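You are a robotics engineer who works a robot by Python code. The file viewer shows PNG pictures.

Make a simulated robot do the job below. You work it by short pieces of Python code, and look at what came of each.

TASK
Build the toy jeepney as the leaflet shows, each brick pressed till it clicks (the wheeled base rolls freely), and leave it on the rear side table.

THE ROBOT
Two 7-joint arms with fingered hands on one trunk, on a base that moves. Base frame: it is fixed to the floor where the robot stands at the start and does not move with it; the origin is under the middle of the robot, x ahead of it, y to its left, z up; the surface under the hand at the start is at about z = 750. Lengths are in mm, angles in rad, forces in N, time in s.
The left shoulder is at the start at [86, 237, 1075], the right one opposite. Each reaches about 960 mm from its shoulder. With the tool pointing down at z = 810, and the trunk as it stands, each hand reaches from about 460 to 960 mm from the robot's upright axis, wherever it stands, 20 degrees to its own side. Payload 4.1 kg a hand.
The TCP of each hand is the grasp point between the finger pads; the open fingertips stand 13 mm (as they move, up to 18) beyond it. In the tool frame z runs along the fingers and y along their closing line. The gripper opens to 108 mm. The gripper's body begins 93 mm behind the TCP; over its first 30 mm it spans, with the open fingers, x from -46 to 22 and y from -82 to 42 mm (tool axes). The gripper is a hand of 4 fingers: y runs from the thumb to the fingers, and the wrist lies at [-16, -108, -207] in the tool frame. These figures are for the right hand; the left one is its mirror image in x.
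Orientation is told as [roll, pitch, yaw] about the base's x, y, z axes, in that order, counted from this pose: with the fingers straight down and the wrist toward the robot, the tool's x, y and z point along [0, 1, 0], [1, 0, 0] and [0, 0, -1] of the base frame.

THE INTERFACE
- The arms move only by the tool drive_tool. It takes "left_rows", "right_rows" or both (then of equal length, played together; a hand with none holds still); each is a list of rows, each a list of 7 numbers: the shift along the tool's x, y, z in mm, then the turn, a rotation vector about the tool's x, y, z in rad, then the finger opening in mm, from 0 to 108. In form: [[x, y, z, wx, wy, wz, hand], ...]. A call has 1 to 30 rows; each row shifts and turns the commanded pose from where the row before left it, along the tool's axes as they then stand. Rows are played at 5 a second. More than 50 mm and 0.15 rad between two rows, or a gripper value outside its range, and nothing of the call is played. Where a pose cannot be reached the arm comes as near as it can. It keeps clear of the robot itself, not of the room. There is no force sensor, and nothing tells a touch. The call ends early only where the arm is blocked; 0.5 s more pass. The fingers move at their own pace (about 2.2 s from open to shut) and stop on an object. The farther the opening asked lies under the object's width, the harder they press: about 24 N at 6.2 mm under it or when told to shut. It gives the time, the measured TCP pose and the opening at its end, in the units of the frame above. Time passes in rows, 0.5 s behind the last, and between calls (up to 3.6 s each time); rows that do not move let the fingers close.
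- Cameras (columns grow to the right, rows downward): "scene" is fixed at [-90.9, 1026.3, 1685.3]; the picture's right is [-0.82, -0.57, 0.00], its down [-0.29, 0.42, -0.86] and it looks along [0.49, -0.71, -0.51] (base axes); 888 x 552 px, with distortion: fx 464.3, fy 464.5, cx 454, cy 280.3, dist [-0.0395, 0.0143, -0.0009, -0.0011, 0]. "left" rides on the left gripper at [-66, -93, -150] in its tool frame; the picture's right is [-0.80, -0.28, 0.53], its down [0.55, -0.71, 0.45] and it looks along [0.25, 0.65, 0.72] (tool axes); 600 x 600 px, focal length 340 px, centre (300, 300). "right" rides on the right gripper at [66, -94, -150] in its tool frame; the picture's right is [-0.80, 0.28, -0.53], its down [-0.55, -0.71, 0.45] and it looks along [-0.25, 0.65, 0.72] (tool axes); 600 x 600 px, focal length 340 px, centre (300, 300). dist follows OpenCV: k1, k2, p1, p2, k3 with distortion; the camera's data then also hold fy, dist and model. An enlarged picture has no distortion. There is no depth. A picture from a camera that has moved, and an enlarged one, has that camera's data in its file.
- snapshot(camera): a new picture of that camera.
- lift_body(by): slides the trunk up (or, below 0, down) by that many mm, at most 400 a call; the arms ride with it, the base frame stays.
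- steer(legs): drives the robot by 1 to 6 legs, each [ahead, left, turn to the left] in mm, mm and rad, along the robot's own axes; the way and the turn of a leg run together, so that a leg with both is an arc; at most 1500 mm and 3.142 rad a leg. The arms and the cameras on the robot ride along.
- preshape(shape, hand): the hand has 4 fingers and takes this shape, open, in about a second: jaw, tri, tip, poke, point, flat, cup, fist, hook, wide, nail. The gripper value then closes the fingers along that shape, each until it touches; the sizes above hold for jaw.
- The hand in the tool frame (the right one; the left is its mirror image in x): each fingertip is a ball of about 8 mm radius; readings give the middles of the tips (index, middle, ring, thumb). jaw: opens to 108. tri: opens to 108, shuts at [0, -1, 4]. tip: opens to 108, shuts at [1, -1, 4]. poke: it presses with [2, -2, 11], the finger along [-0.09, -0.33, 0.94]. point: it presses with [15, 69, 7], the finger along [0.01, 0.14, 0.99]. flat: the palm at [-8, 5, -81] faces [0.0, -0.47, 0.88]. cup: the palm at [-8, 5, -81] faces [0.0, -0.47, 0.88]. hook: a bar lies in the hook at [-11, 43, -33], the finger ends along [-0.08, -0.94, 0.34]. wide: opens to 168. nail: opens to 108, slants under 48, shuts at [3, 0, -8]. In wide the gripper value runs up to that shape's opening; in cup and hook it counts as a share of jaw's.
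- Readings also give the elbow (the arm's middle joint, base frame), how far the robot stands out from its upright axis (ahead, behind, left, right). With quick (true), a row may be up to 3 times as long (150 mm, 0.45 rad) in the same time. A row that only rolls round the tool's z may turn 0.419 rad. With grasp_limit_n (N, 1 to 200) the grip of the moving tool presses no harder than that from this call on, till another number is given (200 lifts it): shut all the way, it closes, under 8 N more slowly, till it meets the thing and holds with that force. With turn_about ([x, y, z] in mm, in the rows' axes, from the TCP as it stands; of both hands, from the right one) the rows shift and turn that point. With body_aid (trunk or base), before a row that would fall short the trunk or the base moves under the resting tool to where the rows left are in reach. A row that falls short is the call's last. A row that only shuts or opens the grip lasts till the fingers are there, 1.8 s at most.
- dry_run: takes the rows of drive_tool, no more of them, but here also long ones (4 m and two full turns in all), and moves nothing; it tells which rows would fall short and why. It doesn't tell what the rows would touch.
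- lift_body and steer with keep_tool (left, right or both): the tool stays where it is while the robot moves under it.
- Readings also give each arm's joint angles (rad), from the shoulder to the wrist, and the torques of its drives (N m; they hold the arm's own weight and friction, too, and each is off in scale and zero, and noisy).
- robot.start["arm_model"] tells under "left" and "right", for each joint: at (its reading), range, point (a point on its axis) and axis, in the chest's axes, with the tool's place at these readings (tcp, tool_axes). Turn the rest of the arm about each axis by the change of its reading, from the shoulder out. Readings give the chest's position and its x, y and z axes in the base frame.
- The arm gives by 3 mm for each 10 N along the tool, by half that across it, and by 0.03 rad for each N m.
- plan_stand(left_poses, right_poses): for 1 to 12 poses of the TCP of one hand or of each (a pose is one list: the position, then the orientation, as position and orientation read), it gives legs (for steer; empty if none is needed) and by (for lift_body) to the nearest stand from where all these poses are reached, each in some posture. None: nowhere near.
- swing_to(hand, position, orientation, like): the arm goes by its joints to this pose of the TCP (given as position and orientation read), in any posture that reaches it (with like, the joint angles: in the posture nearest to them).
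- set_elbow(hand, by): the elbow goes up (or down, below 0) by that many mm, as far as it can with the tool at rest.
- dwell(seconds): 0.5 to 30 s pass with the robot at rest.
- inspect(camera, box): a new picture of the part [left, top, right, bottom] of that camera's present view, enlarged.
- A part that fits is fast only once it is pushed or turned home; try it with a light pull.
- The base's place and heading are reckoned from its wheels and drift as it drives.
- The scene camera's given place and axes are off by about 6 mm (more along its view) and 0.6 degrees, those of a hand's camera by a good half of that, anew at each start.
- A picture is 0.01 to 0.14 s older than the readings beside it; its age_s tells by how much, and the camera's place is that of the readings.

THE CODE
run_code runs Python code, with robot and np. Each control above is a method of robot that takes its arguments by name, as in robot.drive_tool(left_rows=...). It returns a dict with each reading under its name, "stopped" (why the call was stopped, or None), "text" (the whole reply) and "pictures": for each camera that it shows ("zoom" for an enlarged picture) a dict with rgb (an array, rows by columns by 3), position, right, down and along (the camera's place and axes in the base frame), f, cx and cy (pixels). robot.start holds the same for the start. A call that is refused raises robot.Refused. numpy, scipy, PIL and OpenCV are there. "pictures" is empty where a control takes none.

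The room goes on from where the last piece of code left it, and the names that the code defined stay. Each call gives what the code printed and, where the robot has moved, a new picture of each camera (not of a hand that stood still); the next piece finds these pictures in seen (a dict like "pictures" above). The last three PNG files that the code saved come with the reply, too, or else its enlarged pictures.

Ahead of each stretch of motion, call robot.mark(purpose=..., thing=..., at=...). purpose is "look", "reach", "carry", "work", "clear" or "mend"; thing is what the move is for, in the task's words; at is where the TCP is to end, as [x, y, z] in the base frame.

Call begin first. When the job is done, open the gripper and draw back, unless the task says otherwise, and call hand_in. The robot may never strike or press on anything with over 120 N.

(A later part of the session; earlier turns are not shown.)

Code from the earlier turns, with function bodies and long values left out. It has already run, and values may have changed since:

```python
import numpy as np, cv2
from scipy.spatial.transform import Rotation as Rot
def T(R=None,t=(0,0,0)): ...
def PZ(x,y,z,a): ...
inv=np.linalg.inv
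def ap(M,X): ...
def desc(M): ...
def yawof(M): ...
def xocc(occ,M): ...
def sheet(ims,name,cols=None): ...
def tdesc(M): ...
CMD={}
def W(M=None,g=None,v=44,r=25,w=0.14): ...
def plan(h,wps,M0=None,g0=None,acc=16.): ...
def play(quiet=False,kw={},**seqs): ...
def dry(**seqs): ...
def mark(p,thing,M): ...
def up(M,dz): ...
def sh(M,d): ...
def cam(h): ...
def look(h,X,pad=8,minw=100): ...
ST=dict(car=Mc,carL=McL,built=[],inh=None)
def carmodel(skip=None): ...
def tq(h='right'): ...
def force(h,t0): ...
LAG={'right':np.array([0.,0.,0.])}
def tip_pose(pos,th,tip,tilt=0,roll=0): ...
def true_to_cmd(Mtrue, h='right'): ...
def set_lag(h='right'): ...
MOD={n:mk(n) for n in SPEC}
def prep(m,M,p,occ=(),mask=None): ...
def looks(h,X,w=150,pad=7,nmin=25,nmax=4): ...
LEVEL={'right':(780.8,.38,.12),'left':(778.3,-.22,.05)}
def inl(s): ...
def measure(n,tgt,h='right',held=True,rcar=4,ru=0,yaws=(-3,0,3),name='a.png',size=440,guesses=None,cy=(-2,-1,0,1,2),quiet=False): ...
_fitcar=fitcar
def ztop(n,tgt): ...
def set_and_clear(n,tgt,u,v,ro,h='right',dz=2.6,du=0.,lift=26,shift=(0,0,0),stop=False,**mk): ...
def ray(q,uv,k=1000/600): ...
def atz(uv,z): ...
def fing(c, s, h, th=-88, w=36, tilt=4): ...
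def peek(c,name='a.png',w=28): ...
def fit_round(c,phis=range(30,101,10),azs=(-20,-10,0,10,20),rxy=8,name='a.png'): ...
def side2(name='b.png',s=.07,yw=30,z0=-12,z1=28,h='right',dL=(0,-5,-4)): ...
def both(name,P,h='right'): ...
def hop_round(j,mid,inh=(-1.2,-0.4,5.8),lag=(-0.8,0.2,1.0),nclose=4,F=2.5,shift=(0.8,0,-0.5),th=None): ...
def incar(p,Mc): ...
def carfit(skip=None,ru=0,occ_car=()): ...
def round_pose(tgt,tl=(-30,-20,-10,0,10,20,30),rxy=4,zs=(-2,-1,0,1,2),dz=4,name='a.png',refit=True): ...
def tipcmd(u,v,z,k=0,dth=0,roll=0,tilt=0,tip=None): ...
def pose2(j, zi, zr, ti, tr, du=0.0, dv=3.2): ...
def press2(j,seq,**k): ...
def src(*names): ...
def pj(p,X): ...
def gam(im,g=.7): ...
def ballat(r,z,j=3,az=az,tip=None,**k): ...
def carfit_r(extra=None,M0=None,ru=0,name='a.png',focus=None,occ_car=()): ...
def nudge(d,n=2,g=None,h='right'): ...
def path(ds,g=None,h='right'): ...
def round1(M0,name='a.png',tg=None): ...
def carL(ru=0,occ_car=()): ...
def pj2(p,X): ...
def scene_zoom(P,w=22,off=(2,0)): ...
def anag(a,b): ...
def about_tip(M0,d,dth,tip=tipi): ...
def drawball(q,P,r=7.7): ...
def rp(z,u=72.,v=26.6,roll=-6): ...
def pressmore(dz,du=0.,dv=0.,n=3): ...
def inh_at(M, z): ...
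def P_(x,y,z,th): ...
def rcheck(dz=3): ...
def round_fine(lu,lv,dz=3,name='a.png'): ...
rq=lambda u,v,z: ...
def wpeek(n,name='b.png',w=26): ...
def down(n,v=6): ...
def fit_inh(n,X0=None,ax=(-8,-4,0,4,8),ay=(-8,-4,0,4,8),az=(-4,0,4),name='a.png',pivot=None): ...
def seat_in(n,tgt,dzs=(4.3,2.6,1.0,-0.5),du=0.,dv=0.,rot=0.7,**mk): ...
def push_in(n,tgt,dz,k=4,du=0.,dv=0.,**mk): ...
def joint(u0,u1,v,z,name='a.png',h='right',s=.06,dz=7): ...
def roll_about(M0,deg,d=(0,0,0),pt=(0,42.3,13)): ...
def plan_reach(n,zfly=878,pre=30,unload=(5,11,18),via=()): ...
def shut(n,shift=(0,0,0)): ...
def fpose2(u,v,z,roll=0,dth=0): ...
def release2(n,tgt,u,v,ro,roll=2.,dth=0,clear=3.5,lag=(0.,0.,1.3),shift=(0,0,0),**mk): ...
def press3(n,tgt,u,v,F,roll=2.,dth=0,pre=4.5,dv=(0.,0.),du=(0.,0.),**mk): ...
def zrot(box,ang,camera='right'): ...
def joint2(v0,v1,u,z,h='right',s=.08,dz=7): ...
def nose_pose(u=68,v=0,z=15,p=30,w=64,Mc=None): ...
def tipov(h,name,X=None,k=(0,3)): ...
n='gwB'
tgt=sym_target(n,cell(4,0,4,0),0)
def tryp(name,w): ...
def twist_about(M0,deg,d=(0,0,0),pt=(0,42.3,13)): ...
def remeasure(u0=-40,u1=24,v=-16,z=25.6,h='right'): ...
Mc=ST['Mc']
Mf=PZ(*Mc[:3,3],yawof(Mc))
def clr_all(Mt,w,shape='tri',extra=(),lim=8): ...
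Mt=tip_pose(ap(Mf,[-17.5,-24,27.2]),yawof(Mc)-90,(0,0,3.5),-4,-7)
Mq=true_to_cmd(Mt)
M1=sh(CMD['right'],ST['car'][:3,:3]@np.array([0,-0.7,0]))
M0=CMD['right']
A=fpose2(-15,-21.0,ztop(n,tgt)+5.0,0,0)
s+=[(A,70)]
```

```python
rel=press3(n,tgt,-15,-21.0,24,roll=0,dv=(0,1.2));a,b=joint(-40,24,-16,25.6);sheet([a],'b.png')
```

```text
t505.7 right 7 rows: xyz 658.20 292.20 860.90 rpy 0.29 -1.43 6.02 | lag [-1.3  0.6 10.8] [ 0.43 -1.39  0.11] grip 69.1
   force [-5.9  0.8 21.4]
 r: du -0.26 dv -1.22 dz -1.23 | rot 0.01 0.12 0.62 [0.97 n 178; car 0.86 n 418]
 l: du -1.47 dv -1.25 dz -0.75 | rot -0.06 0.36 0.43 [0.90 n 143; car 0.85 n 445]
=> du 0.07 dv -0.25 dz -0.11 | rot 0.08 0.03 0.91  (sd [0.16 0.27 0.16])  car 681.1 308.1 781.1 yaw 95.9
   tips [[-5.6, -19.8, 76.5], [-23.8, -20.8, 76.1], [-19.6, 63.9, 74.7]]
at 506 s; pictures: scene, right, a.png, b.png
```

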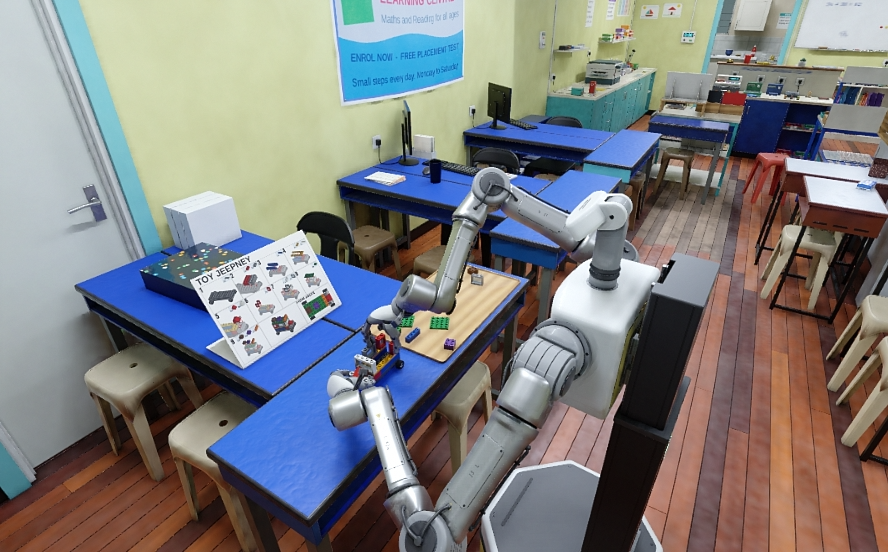

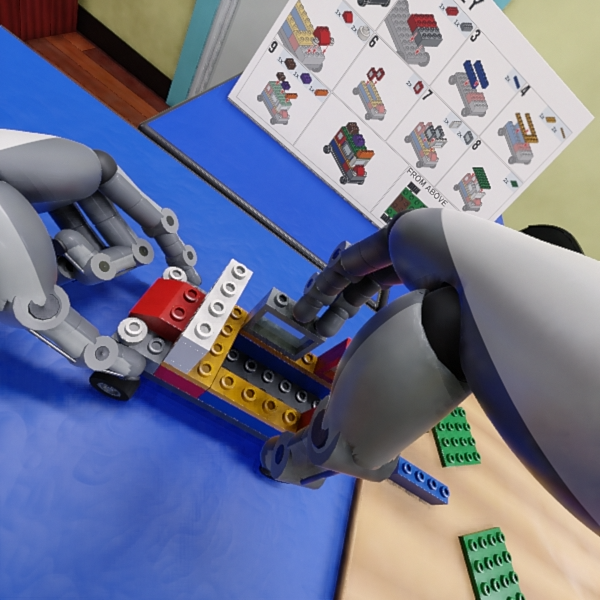

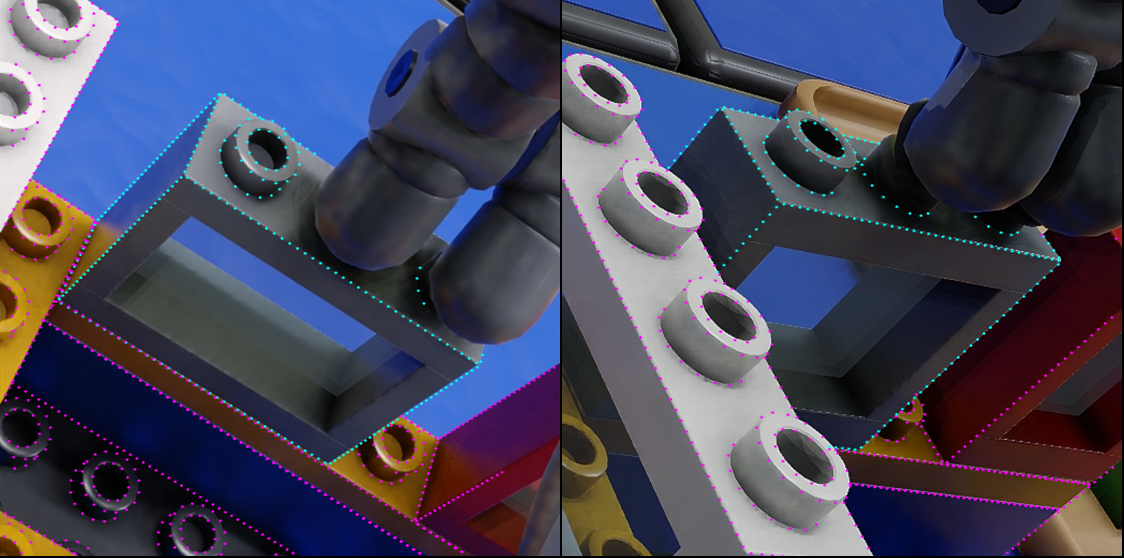

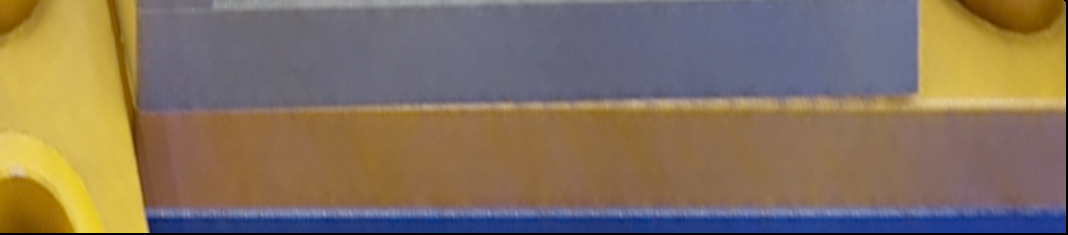

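```python
path([(0,0,-3),(0,0,-3)]);print(force('right',ST['t0']));rel=remeasure()
```

```text
t506.6 right 2 rows: xyz 659.50 292.80 860.80 rpy 0.63 -2.18 6.02 | lag [ 0.1  1.2 16.7] [ 0.85 -2.1   0.12] grip 69.7
[-10.3   0.   34.5]
 r: du -0.26 dv -1.23 dz -1.30 | rot 0.06 0.17 0.62 [0.98 n 177; car 0.87 n 433]
 l: du -1.23 dv -1.06 dz -0.73 | rot 0.07 0.31 0.57 [0.91 n 143; car 0.86 n 444]
=> du 0.09 dv -0.23 dz -0.17 | rot 0.14 0.05 0.94  (sd [0.16 0.27 0.16])  car 680.4 310.0 781.3 yaw 96.0
   tips [[-5.8, -19.8, 76.2], [-23.6, -20.4, 75.7], [-19.6, 63.8, 73.2]]
at 507 s; pictures: scene, a.png, b.png
```

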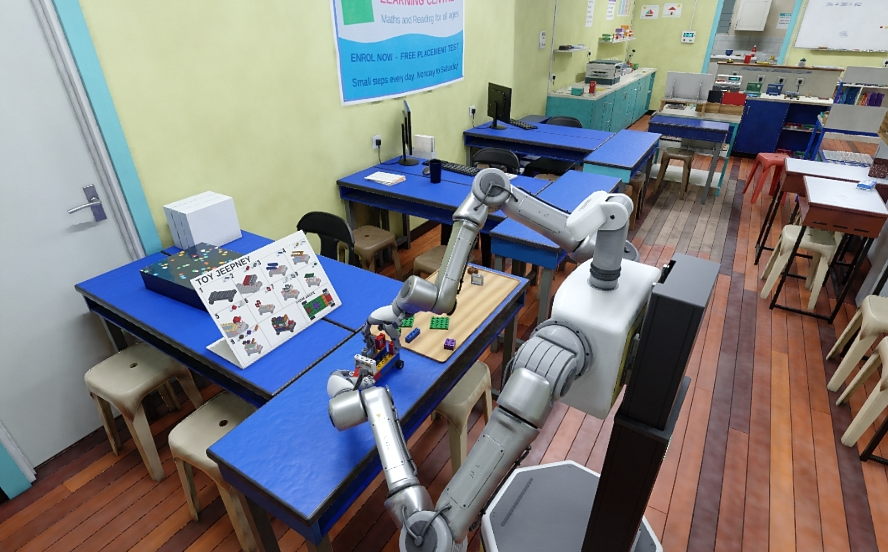

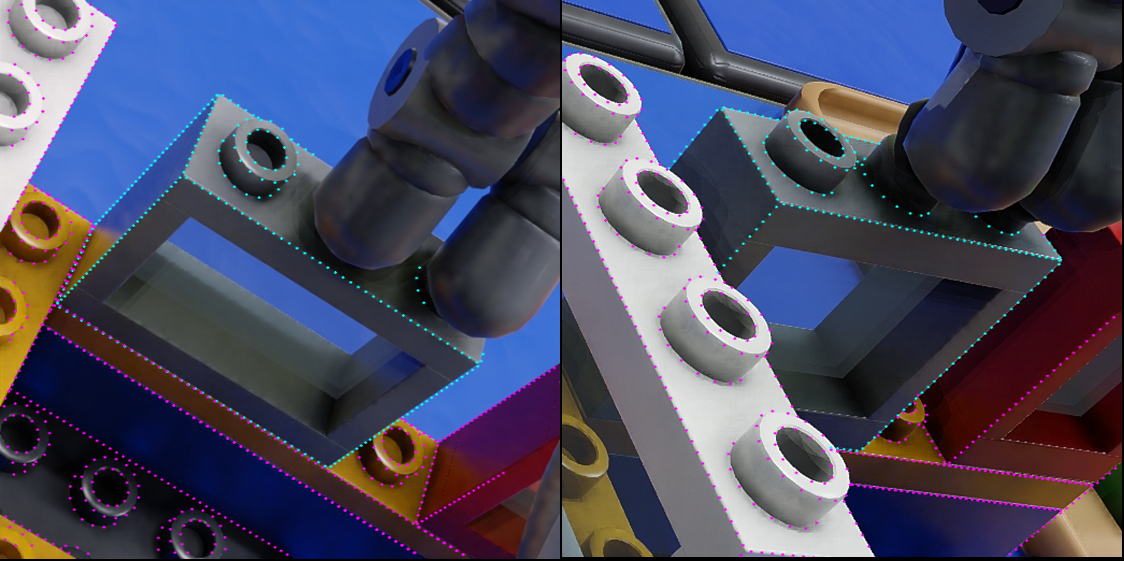

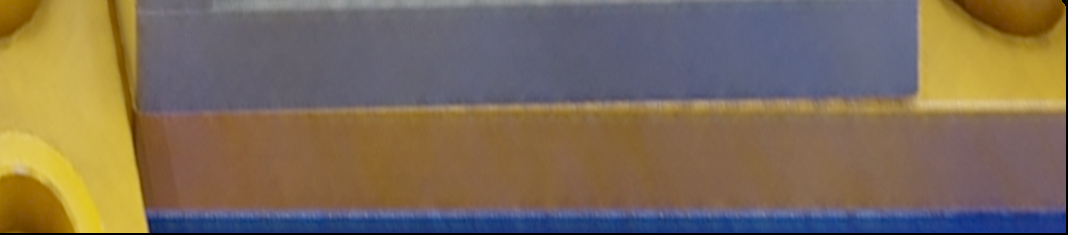

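```python
mark('clear','grey window',up(CMD['right'],24))
path([(0,0,4),(0,0,4),(0,0,4),(0,0,4),(0,0,4),(0,0,4)]);print(force('right',ST['t0']));rel=remeasure()
```

```text
t508.3 right 6 rows: xyz 658.70 291.80 870.10 rpy -0.17 0.29 5.84 | lag [-0.9  0.2  2. ] [-0.2   0.27 -0.06] grip 73.5
[-1.6 -1.   1.8]
 r: du -0.12 dv -0.65 dz -1.02 | rot 5.39 -0.34 0.53 [0.93 n 228; car 0.86 n 444]
 l: du -0.62 dv -0.54 dz 0.19 | rot 4.45 -0.06 0.83 [0.92 n 175; car 0.87 n 437]
=> du 0.18 dv 0.07 dz 0.48 | rot 4.73 -0.26 1.05  (sd [0.13 0.16 0.14])  car 679.6 308.9 781.2 yaw 95.9
   tips [[-6.1, -20.4, 83.2], [-26.1, -21.0, 82.8], [-20.9, 64.3, 84.7]]
at 508 s; pictures: scene, right, a.png, b.png
```

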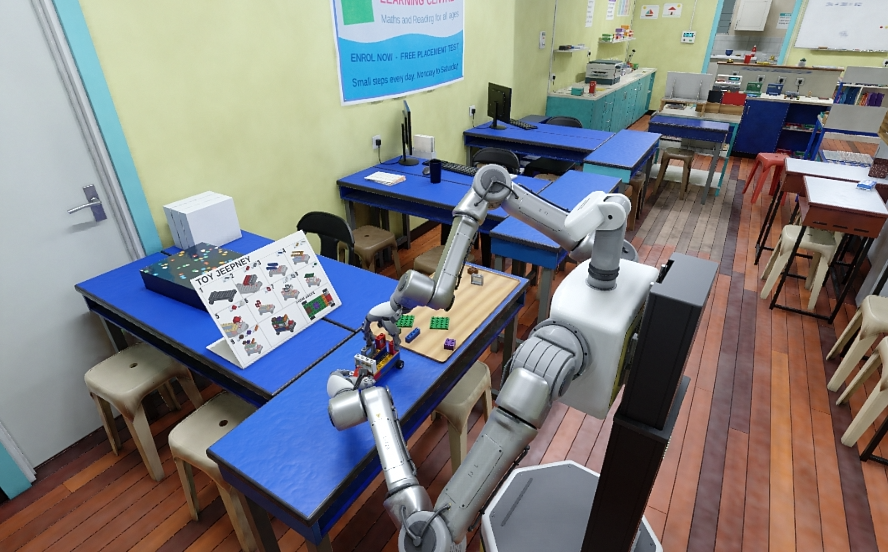

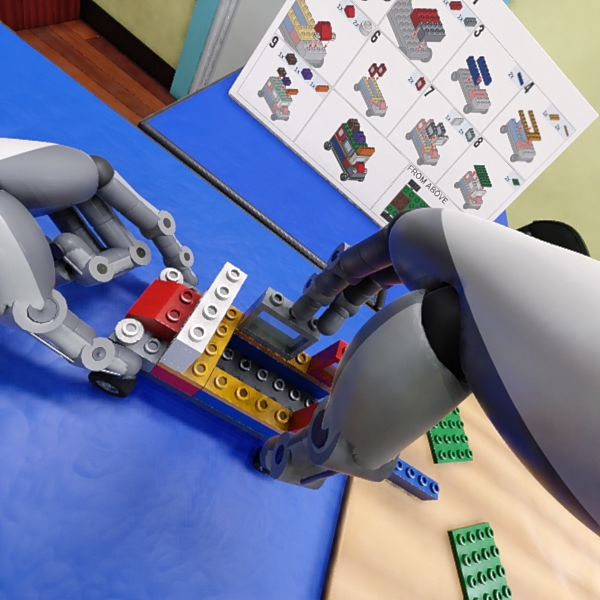

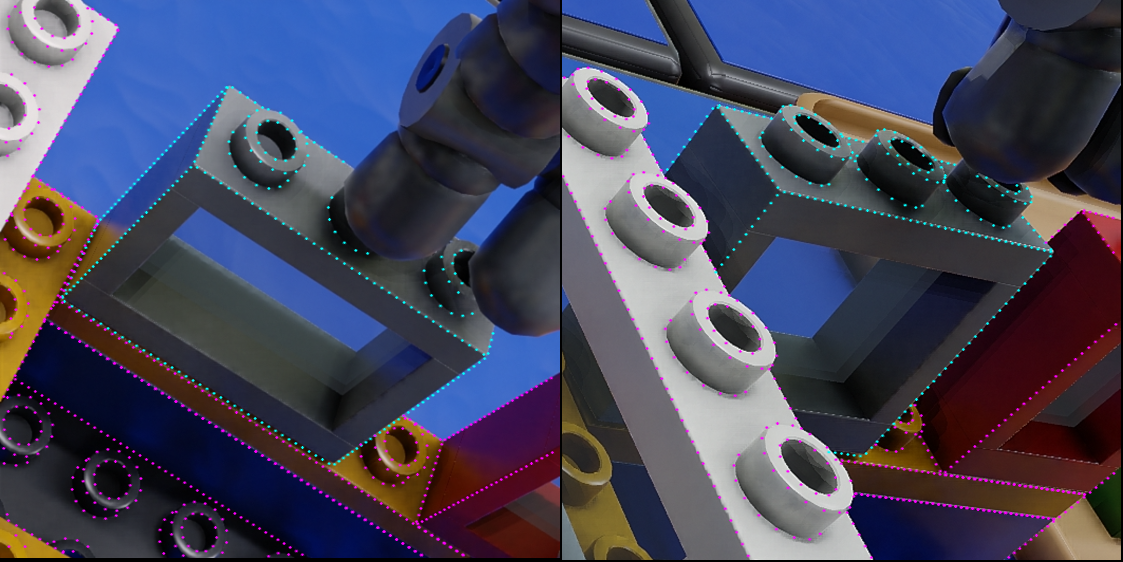

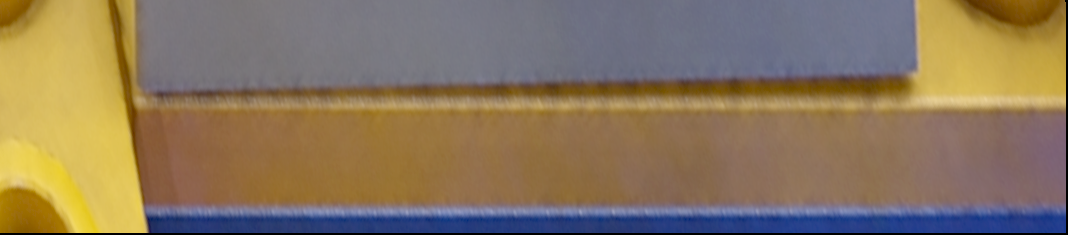

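```python
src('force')
set_lag();print(LAG['right'])
Mc=ST['Mc'];Mf=PZ(*Mc[:3,3],yawof(Mc));Pw=Mc@rel
Mt=tip_pose(ap(Pw,[0,0,34.3]),yawof(Mc)-90+1,(0,0,3.7),3.0,0);Mq=true_to_cmd(Mt)
print(tdesc(Mq),clr_all(Mt,28,extra=[('gwB',rel)]))
M0=CMD['right'];mark('mend','grey window',Mq)
s=plan('right',[W(up(Mq,M0[2,3]+1-Mq[2,3]),30,v=14,r=3),W(Mq,27,v=7)])
print(len(s),dry(right=s));ST['t0']=tq().copy()
play(right=s);rel=measure(n,tgt,held=False,guesses=[rel],size=560)
```

```text
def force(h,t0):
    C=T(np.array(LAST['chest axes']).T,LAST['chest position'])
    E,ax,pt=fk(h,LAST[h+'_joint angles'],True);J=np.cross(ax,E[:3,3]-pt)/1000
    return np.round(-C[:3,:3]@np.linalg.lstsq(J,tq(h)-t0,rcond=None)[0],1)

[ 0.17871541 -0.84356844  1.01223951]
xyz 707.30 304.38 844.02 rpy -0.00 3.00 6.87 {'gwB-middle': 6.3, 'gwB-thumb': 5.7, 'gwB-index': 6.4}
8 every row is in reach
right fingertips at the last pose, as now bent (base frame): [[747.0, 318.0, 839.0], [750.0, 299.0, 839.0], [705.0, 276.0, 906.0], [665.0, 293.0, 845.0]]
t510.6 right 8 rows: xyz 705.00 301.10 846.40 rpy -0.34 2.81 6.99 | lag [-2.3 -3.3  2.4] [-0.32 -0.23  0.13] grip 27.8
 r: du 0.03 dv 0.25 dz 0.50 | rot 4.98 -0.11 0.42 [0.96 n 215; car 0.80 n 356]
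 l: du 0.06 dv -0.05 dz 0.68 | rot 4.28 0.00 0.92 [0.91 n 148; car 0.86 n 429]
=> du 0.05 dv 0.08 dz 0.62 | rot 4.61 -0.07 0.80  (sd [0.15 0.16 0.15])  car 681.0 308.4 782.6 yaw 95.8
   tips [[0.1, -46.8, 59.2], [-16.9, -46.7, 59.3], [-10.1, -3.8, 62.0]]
at 511 s; pictures: scene, right, a.png
```

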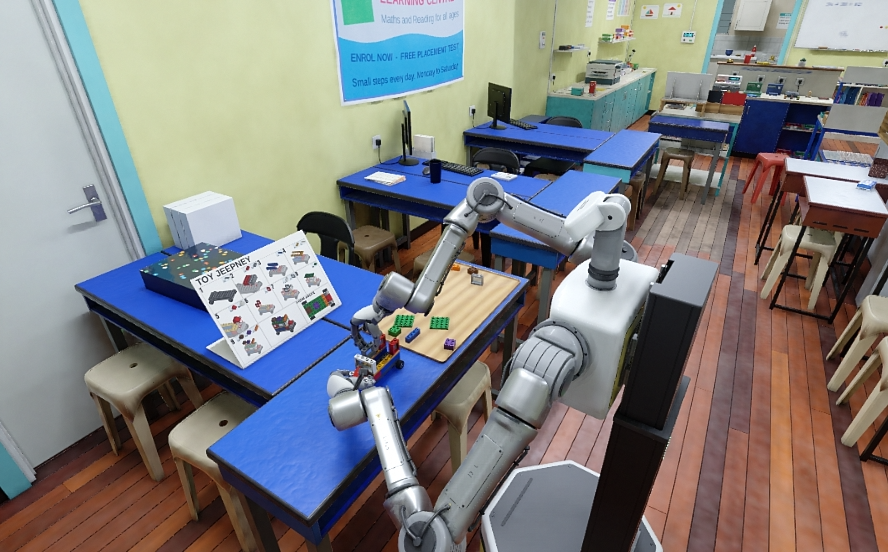

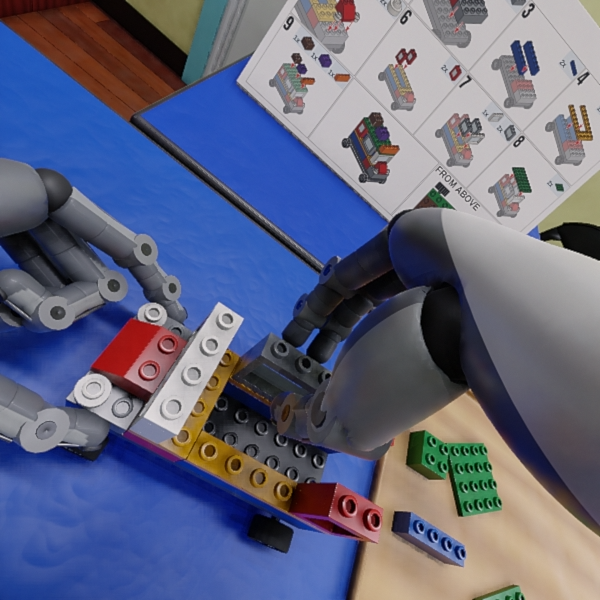

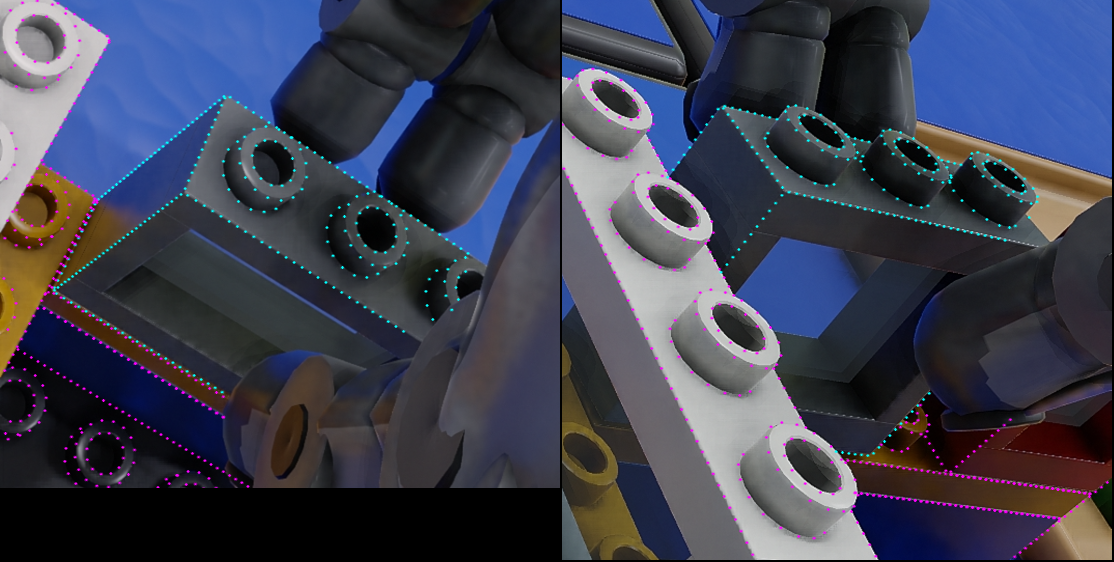

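```python
M1=sh(CMD['right'],ST['car'][:3,:3]@np.array([0,-0.7,-0.5]));mark('mend','grey window',up(M1,4))
play(right=[(M1,23),(M1,18),(M1,12),(M1,9.6),(M1,9.6)],kw=dict(grasp_limit_n=200))
ST['t0']=tq().copy();play(right=[(up(M1,1.5),9.6),(up(M1,3),9.6)]);print(force('right',ST['t0']))
ST['inh']=inv(cam('right')['tool'])@up(ST['car']@rel,1.5)
rel=measure(n,tgt,size=560);print(desc(ST['car']),desc(ST['carL']))
```

```text
t513.2 right 5 rows: xyz 707.90 303.70 845.60 rpy -0.34 2.81 7.10 | lag [-0.1 -0.7  2.1] [-0.32 -0.23  0.25] grip 14.5
t514.1 right 2 rows: xyz 707.30 303.50 848.50 rpy -0.23 2.81 7.10 | lag [-0.7 -0.9  2. ] [-0.2  -0.22  0.24] grip 15.1
[-0.4  1.6 -2.9]
 r: du 0.03 dv 0.37 dz 0.42 | rot 5.12 -0.17 0.10 [0.91 n 199; car 0.82 n 432]
 l: du -0.41 dv -0.28 dz 0.43 | rot 4.64 0.03 0.91 [0.89 n 125; car 0.87 n 436]
=> du 0.12 dv 0.23 dz 0.59 | rot 4.94 -0.19 0.72  (sd [0.14 0.14 0.16])  car 680.1 307.5 782.9 yaw 95.6
   in hand xyz 0.79 -1.88 38.09 rpy 178.09 0.39 -179.27
xyz 680.08 307.46 782.90 rpy -0.05 0.86 95.64 xyz 683.30 308.10 780.89 rpy -0.53 0.62 95.34
at 514 s; pictures: scene, right, a.png
```

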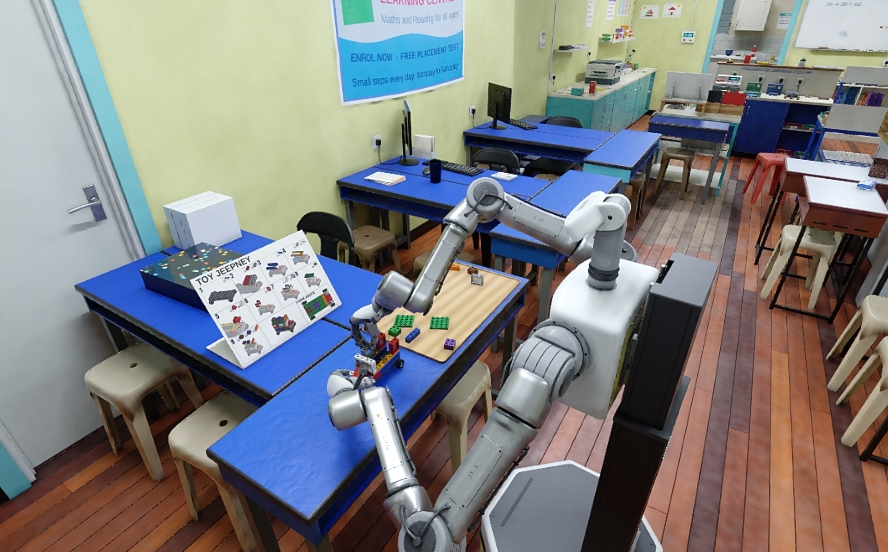

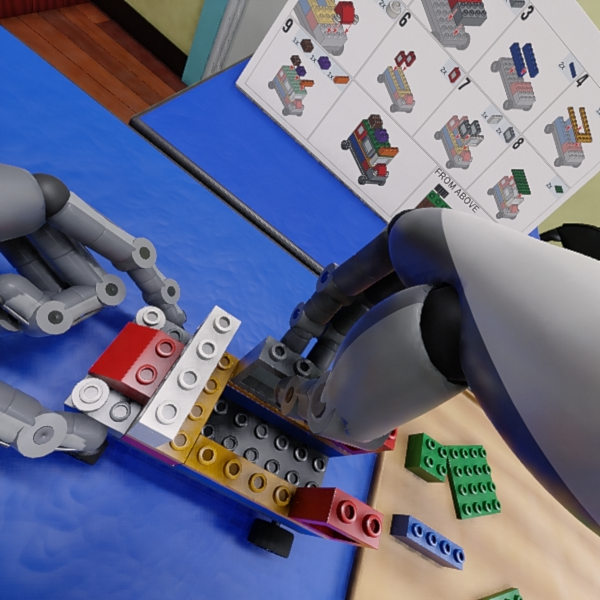

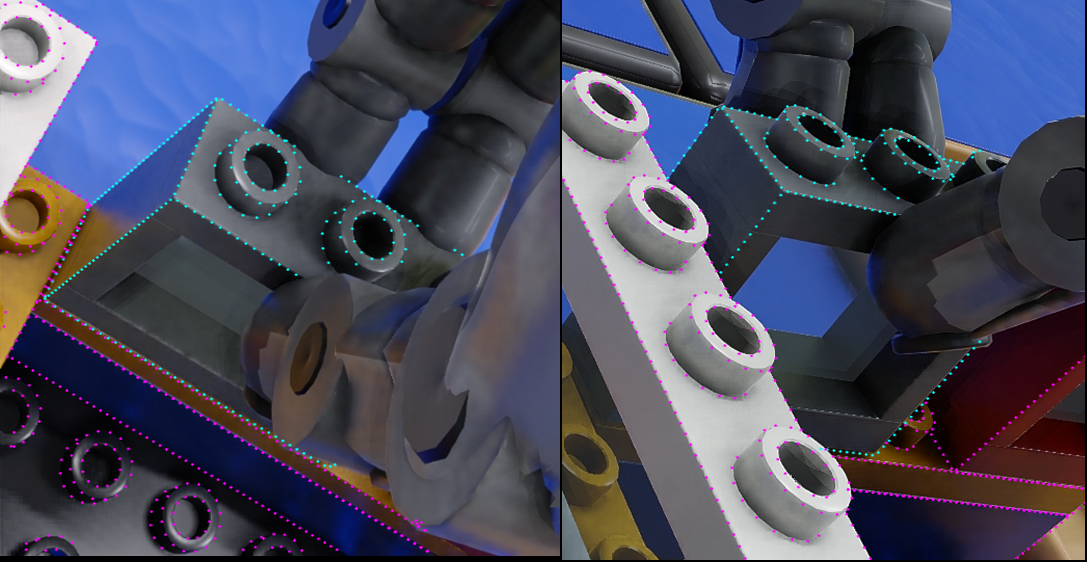

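```python
def rock(M0,deg,piv,axis=(1,0,0),d=(0,0,0)):
    Mc=ST['car'];p=ap(Mc,np.array(piv,float));R_=Rot.from_rotvec(Mc[:3,:3]@np.array(axis,float)*np.radians(deg)).as_matrix()
    return sh(T(t=p)@T(R_)@T(t=-p)@M0,Mc[:3,:3]@np.array(d,float))
M0=CMD['right'];Mup=M0.copy();S=[(rock(M0,a,(-8,-32,25.6)),9.6) for a in(2.5,5,7.5,10)];mark('mend','grey window',S[-1][0])
print(dry(right=S)[:30]);play(right=S);print(force('right',ST['t0']))
rel=measure(n,tgt,size=560);print(desc(ST['car']),desc(ST['carL']))
```

```text
every row is in reach
right fi
t515.5 right 4 rows: xyz 713.60 304.60 847.90 rpy 0.06 12.89 6.93 | lag [-1.  -0.5  1.2] [-0.13 -0.12  0.21] grip 14.3
[-0.   0.2 -2.4]
 r: du 0.12 dv 0.69 dz 1.60 | rot 14.73 -0.13 -0.19 [0.94 n 196; car 0.85 n 356]
 l: du -0.33 dv -0.10 dz 1.72 | rot 13.74 0.14 0.46 [0.96 n 126; car 0.86 n 447]
=> du 0.20 dv 0.52 dz 1.92 | rot 14.39 -0.12 0.41  (sd [0.14 0.13 0.15])  car 680.9 309.3 783.5 yaw 96.2
   in hand xyz 0.66 -1.89 38.11 rpy 178.32 0.73 -179.35
xyz 680.88 309.31 783.55 rpy 0.18 0.89 96.24 xyz 683.18 308.72 780.44 rpy -0.08 0.68 95.82
at 516 s; pictures: scene, right, a.png
```

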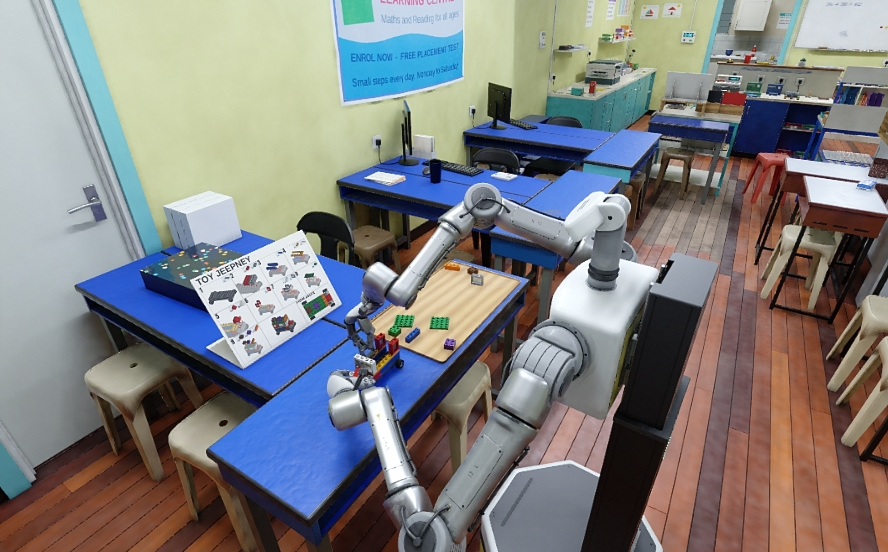

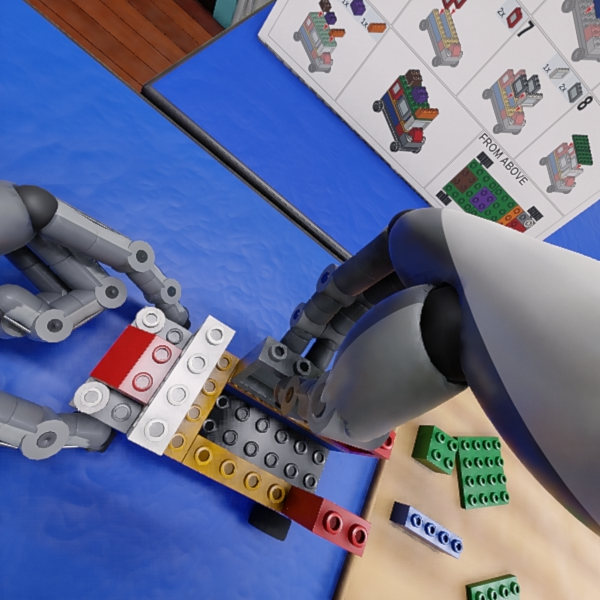

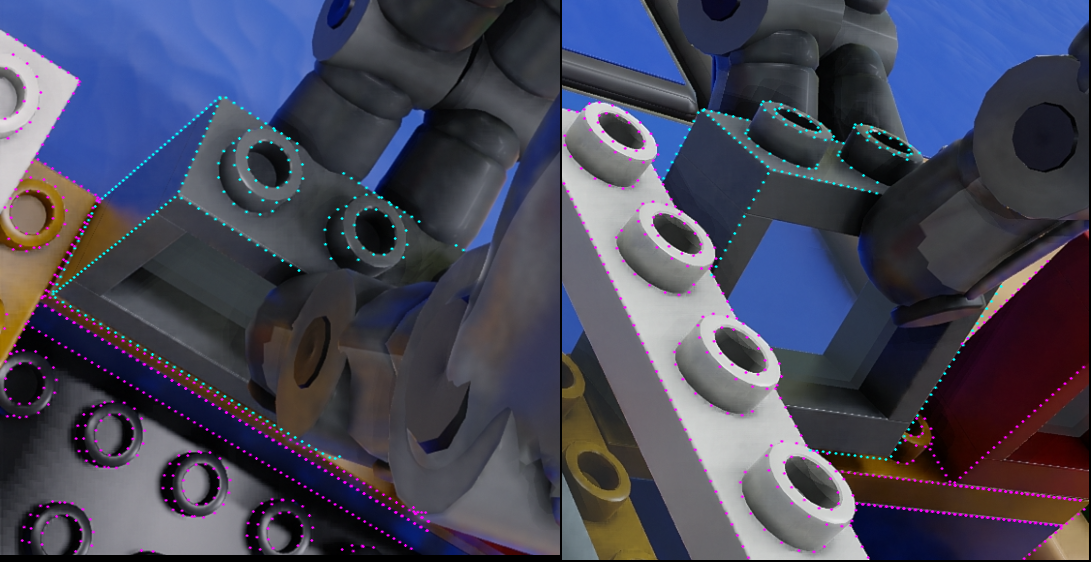

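```python
S=[(rock(Mup,a,(-8,-32,25.6),d=(0,0,z)),9.6) for a,z in((12.5,.3),(15,.8),(17,1.6))];mark('mend','grey window',S[-1][0])
print(dry(right=S)[:22]);play(right=S);print(force('right',ST['t0']))
rel=measure(n,tgt,size=560);print(desc(ST['car']),desc(ST['carL']))
```

```text
every row is in reach

t516.6 right 3 rows: xyz 718.70 305.40 849.20 rpy 0.17 20.00 6.88 | lag [-0.4 -0.3  1.1] [0.02 0.   0.23] grip 14.4
[ 2.3  1.6 -5.6]
 r: du 2.16 dv 3.10 dz 9.37 | rot 20.18 -0.07 0.10 [0.65 n 209; car 0.66 n 368]
 l: du 1.86 dv 1.80 dz 9.59 | rot 19.97 -0.44 0.64 [0.37 n 150; car 0.75 n 449]
=> du 2.16 dv 3.10 dz 9.37 | rot 20.18 -0.07 0.10  (sd [0.3  0.17 1.27])  car 680.1 308.7 783.3 yaw 96.3
   in hand xyz 2.73 -4.46 34.00 rpy 179.57 0.19 -179.39
xyz 680.13 308.73 783.35 rpy 0.33 0.23 96.33 xyz 683.78 308.52 781.11 rpy -0.00 1.43 96.18
at 517 s; pictures: scene, right, a.png
```

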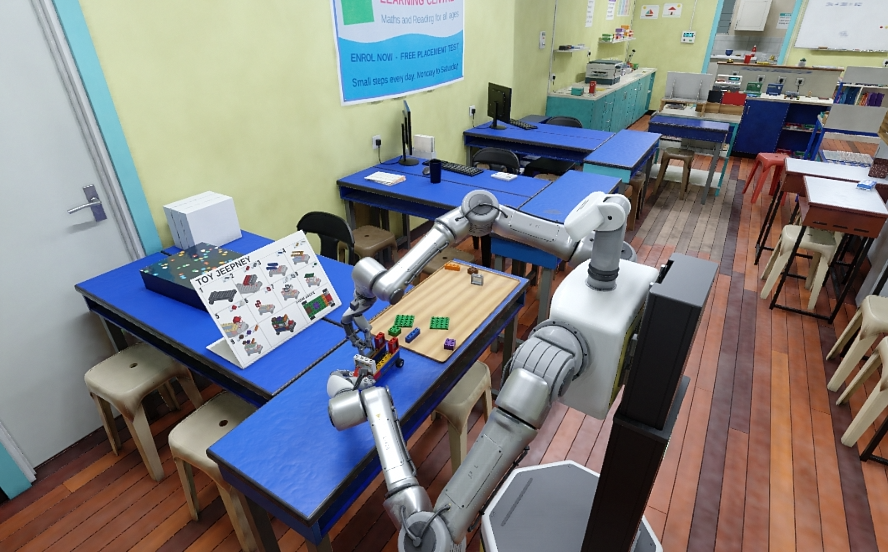

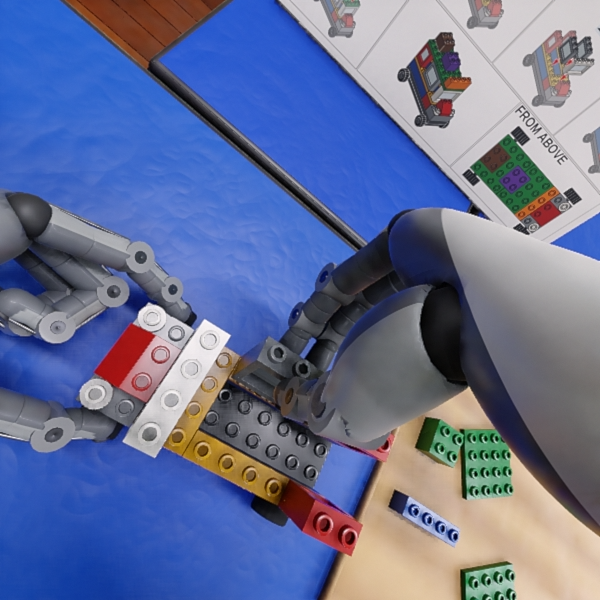

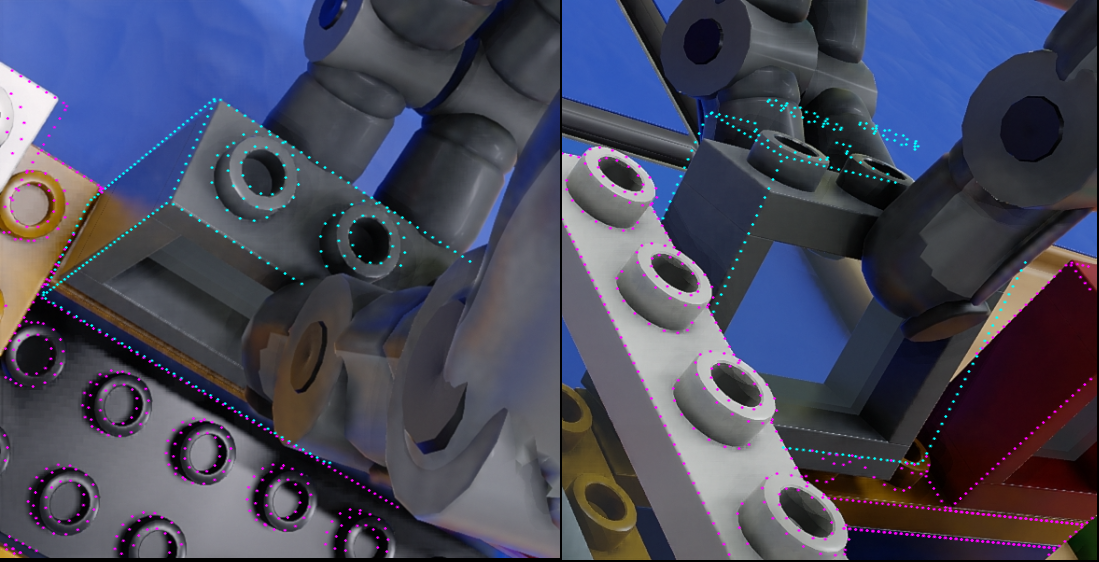

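```python
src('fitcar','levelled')
ST['inh']=T(Rot.from_euler('xyz',[178.32,0.73,-179.35],degrees=True).as_matrix(),[0.66,-1.89,38.11]);print(desc(ST['inh']))
Mc=ST['carL']
q=look('left',ap(Mc,np.array([[a,b,c] for a in(-36,20) for b in(-36,-12) for c in(18,36)])),1,minw=30)
q2=look('right',ap(ST['car'],np.array([[a,b,c] for a in(-16,26) for b in(-36,-12) for c in(18,36)])),1,minw=30)
sheet([gam(q['rgb'],.5),gam(q2['rgb'],.5)],'a.png')
scene_zoom([683,300,790],110) if True else None
```

```text
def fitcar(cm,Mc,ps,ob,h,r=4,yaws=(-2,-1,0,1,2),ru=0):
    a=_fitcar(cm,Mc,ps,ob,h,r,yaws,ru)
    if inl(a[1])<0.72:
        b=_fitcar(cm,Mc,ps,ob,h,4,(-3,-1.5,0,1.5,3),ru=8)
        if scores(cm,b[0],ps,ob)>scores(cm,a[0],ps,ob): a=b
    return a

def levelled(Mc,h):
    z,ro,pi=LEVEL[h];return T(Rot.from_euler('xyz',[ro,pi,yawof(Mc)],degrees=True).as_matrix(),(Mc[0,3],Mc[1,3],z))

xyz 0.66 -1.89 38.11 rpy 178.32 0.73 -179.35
at 517 s; pictures: a.png
```

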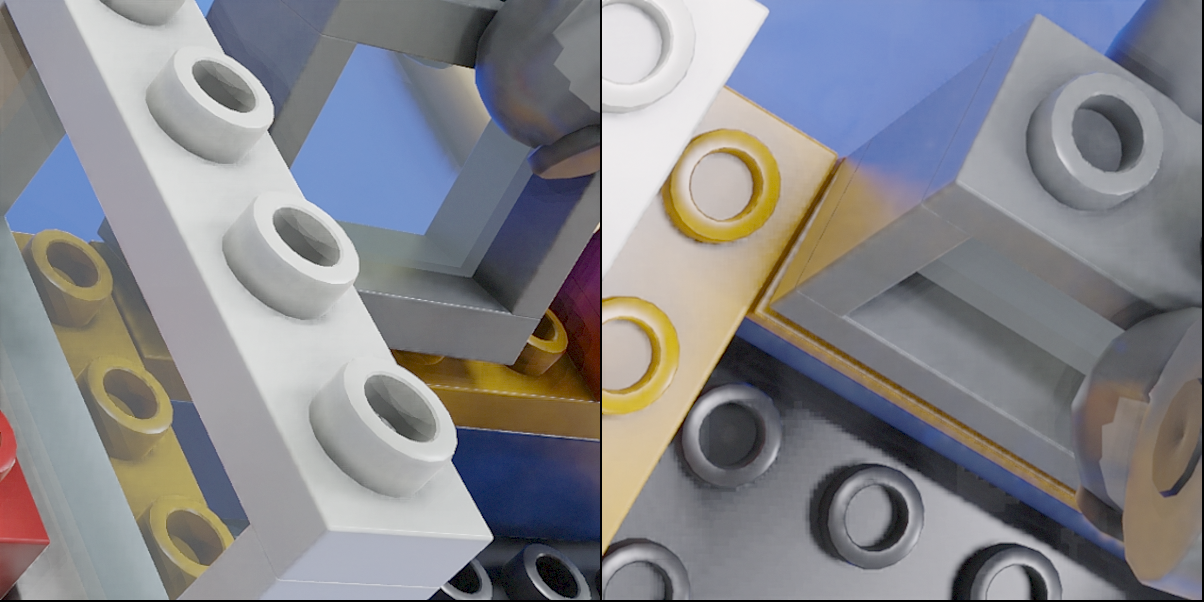

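```python
LEVEL0=dict(LEVEL)
def lifted(p,ro=0):
    for k,(z,r,q) in LEVEL0.items(): LEVEL[k]=(z+65*np.radians(p),r+ro,q+p)
inh0=ST['inh'].copy()
for p in(1.5,2.5):
    lifted(p);ST['inh']=inh0.copy();rel=measure(n,tgt,size=560);print(p,desc(ST['car']),desc(ST['carL']))
    if ST['ok']: break
```

```text
r: du 1.82 dv 3.22 dz 8.39 | rot 20.11 -1.71 0.33 [0.65 n 209; car 0.79 n 412]
 l: du 1.10 dv 1.22 dz 8.55 | rot 19.41 -1.71 -0.90 [0.44 n 150; car 0.84 n 432]
=> du 1.82 dv 3.22 dz 8.39 | rot 20.11 -1.71 0.33  (sd [0.28 0.16 1.25])  car 680.3 308.1 784.2 yaw 96.4
   in hand xyz 2.74 -4.48 33.96 rpy 179.58 0.21 -179.39
1.5 xyz 680.29 308.07 784.24 rpy 0.39 1.90 96.40 xyz 683.31 308.81 781.79 rpy 0.06 1.70 96.09
at 517 s; pictures: a.png
```

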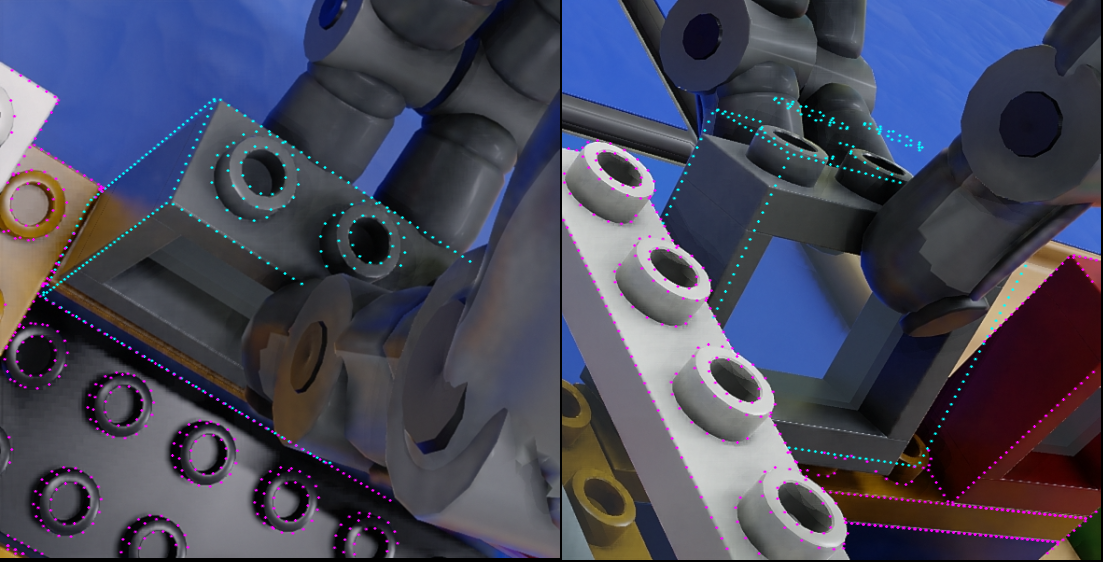

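```python
gs=[sh(tgt,(0,dv,dz))@np.eye(4) for dv in(0,) for dz in(0,)]
def tiltg(a,dv,dz,b=0): 
    M=tgt.copy();M[:3,:3]=Rot.from_euler('xy',[a,b],degrees=True).as_matrix()@M[:3,:3];return sh(M,(0,dv,dz))
gs=[tiltg(a,dv,dz,b) for a in(19,20,21,22) for dv in(-.5,.25,1) for dz in(2.5,3.2,4) for b in(-1,0)]
rel=measure(n,tgt,held=False,guesses=gs,size=560);ST['inh']=inv(ST['tool'])@ST['Mc']@rel;print(desc(ST['inh']))
```

```text
r: du 0.71 dv 1.25 dz 3.96 | rot 18.09 -1.82 -0.17 [0.82 n 202; car 0.78 n 418]
 l: du -0.12 dv -0.37 dz 2.79 | rot 17.10 -2.45 -0.10 [0.71 n 137; car 0.84 n 435]
=> du 0.89 dv 0.96 dz 3.58 | rot 17.96 -2.28 0.61  (sd [0.15 0.14 0.16])  car 680.3 308.1 784.4 yaw 96.4
   tips [[-0.4, -47.0, 56.8], [-18.9, -47.6, 56.9], [-10.6, -22.4, 66.4]]
xyz 1.64 -0.79 37.55 rpy -178.27 -0.31 -179.80
at 517 s; pictures: a.png
```

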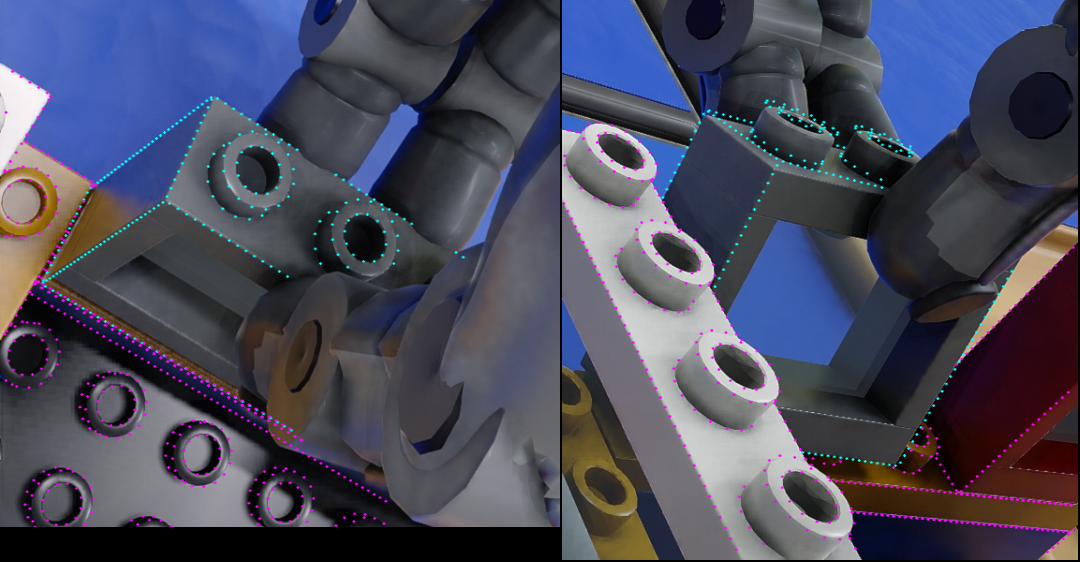

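```python
gs=[tiltg(a,dv,dz,b) for a in(13,14.5,16,17.5,19) for dv in(-2,-1.3,-.6,0.1,.8) for dz in(1.6,2.2,2.8,3.4) for b in(-2,-1,0)]
rel=measure(n,tgt,held=False,guesses=gs,size=560);ST['inh']=inv(ST['tool'])@ST['Mc']@rel;print(desc(ST['inh']))
```

```text
r: du -0.03 dv -0.14 dz 1.68 | rot 16.55 -1.36 -0.49 [0.96 n 183; car 0.78 n 418]
 l: du -0.56 dv -0.61 dz 2.30 | rot 15.84 -1.16 0.14 [0.94 n 135; car 0.84 n 435]
=> du 0.02 dv -0.22 dz 2.54 | rot 16.16 -1.25 -0.03  (sd [0.14 0.14 0.14])  car 680.3 308.1 784.4 yaw 96.4
   tips [[-0.4, -47.0, 56.8], [-18.9, -47.6, 56.9], [-10.6, -22.4, 66.4]]
xyz 0.73 0.65 38.10 rpy -176.46 0.57 -179.00
at 517 s; pictures: a.png
```

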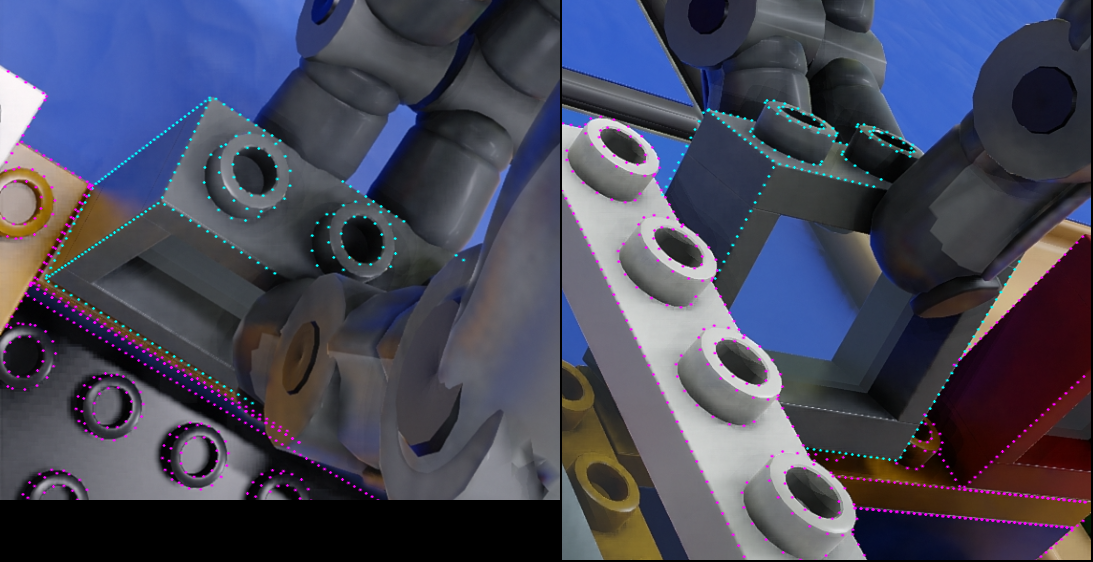

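```python
M0=CMD['right'];S=[(rock(M0,-a,(-8,-19.6,25.6+3.8),d=(0,0,z)),9.6) for a,z in((3,0.2),(6.5,.4),(10,.5),(13.5,.6),(17,.6))];mark('mend','grey window',S[-1][0])
print(dry(right=S)[:22]);play(right=S);print(force('right',ST['t0']))
def relift(ps=(0,1.0,1.8)):
    best=None;cm=carmodel(n);Mc0=ST['carL'].copy();c=cam('left');c['h']='left'
    X=ap(Mc0,cm.X[prep(cm,Mc0,c,[])]) if False else ap(Mc0,cm.X);PS=looks('left',X,pad=8)
    for p in ps:
        lifted(p)
        try: M,I,sd,A=_fitcar(cm,Mc0,PS,xocc(MOD[n].occ,Mc0@up(tgt,3)),'left',4,(-2,-1,0,1,2),0)
        except Exception as e: print(e);continue
        print(p,desc(M),I)
        if best is None or inl(I)>best[0]: best=(inl(I),M)
    p=Rot.from_matrix(best[1][:3,:3]).as_euler('xyz',degrees=True)[1]-LEVEL0['left'][2];lifted(p);return p
print(relift())
gs=[tiltg(a,dv,dz,b) for a in(-4,-2,0,2,4) for dv in(-2,-1,0,1,2) for dz in(2,3,4,5,6,7) for b in(-1,0)]
rel=measure(n,tgt,held=False,guesses=gs,size=560);ST['inh']=inv(ST['tool'])@ST['Mc']@rel;print(desc(ST['inh']))
```

```text
every row is in reach

t518.1 right 5 rows: xyz 707.80 302.30 854.00 rpy -0.17 2.86 7.33 | lag [-0.5 -2.3  1.4] [-0.15 -0.16  0.18] grip 13.9
[0.4 3.7 0. ]
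0 xyz 682.72 308.89 779.42 rpy -0.29 -0.20 95.79 inl 0.85 n 4137 med 0.12
1.0 xyz 682.88 308.60 779.28 rpy -0.34 -0.17 95.73 inl 0.84 n 4147 med 0.12
1.8 xyz 682.60 308.61 779.96 rpy -0.42 0.25 95.60 inl 0.77 n 4132 med 0.13
-0.15448492587835555
 r: du 0.75 dv -0.81 dz 8.20 | rot 4.12 0.40 -0.19 [0.95 n 185; car 0.83 n 437]
 l: du 0.19 dv -0.76 dz 8.99 | rot 3.70 0.41 0.16 [0.88 n 145; car 0.83 n 394]
=> du 0.96 dv -0.35 dz 9.36 | rot 3.71 0.45 0.05  (sd [0.12 0.13 0.15])  car 680.7 309.4 780.9 yaw 96.2
   tips [[2.0, -39.8, 67.9], [-16.7, -40.7, 69.3], [-7.5, -14.7, 71.1]]
xyz 0.80 -1.59 37.91 rpy 179.33 0.31 -178.83
at 518 s; pictures: scene, right, a.png
```

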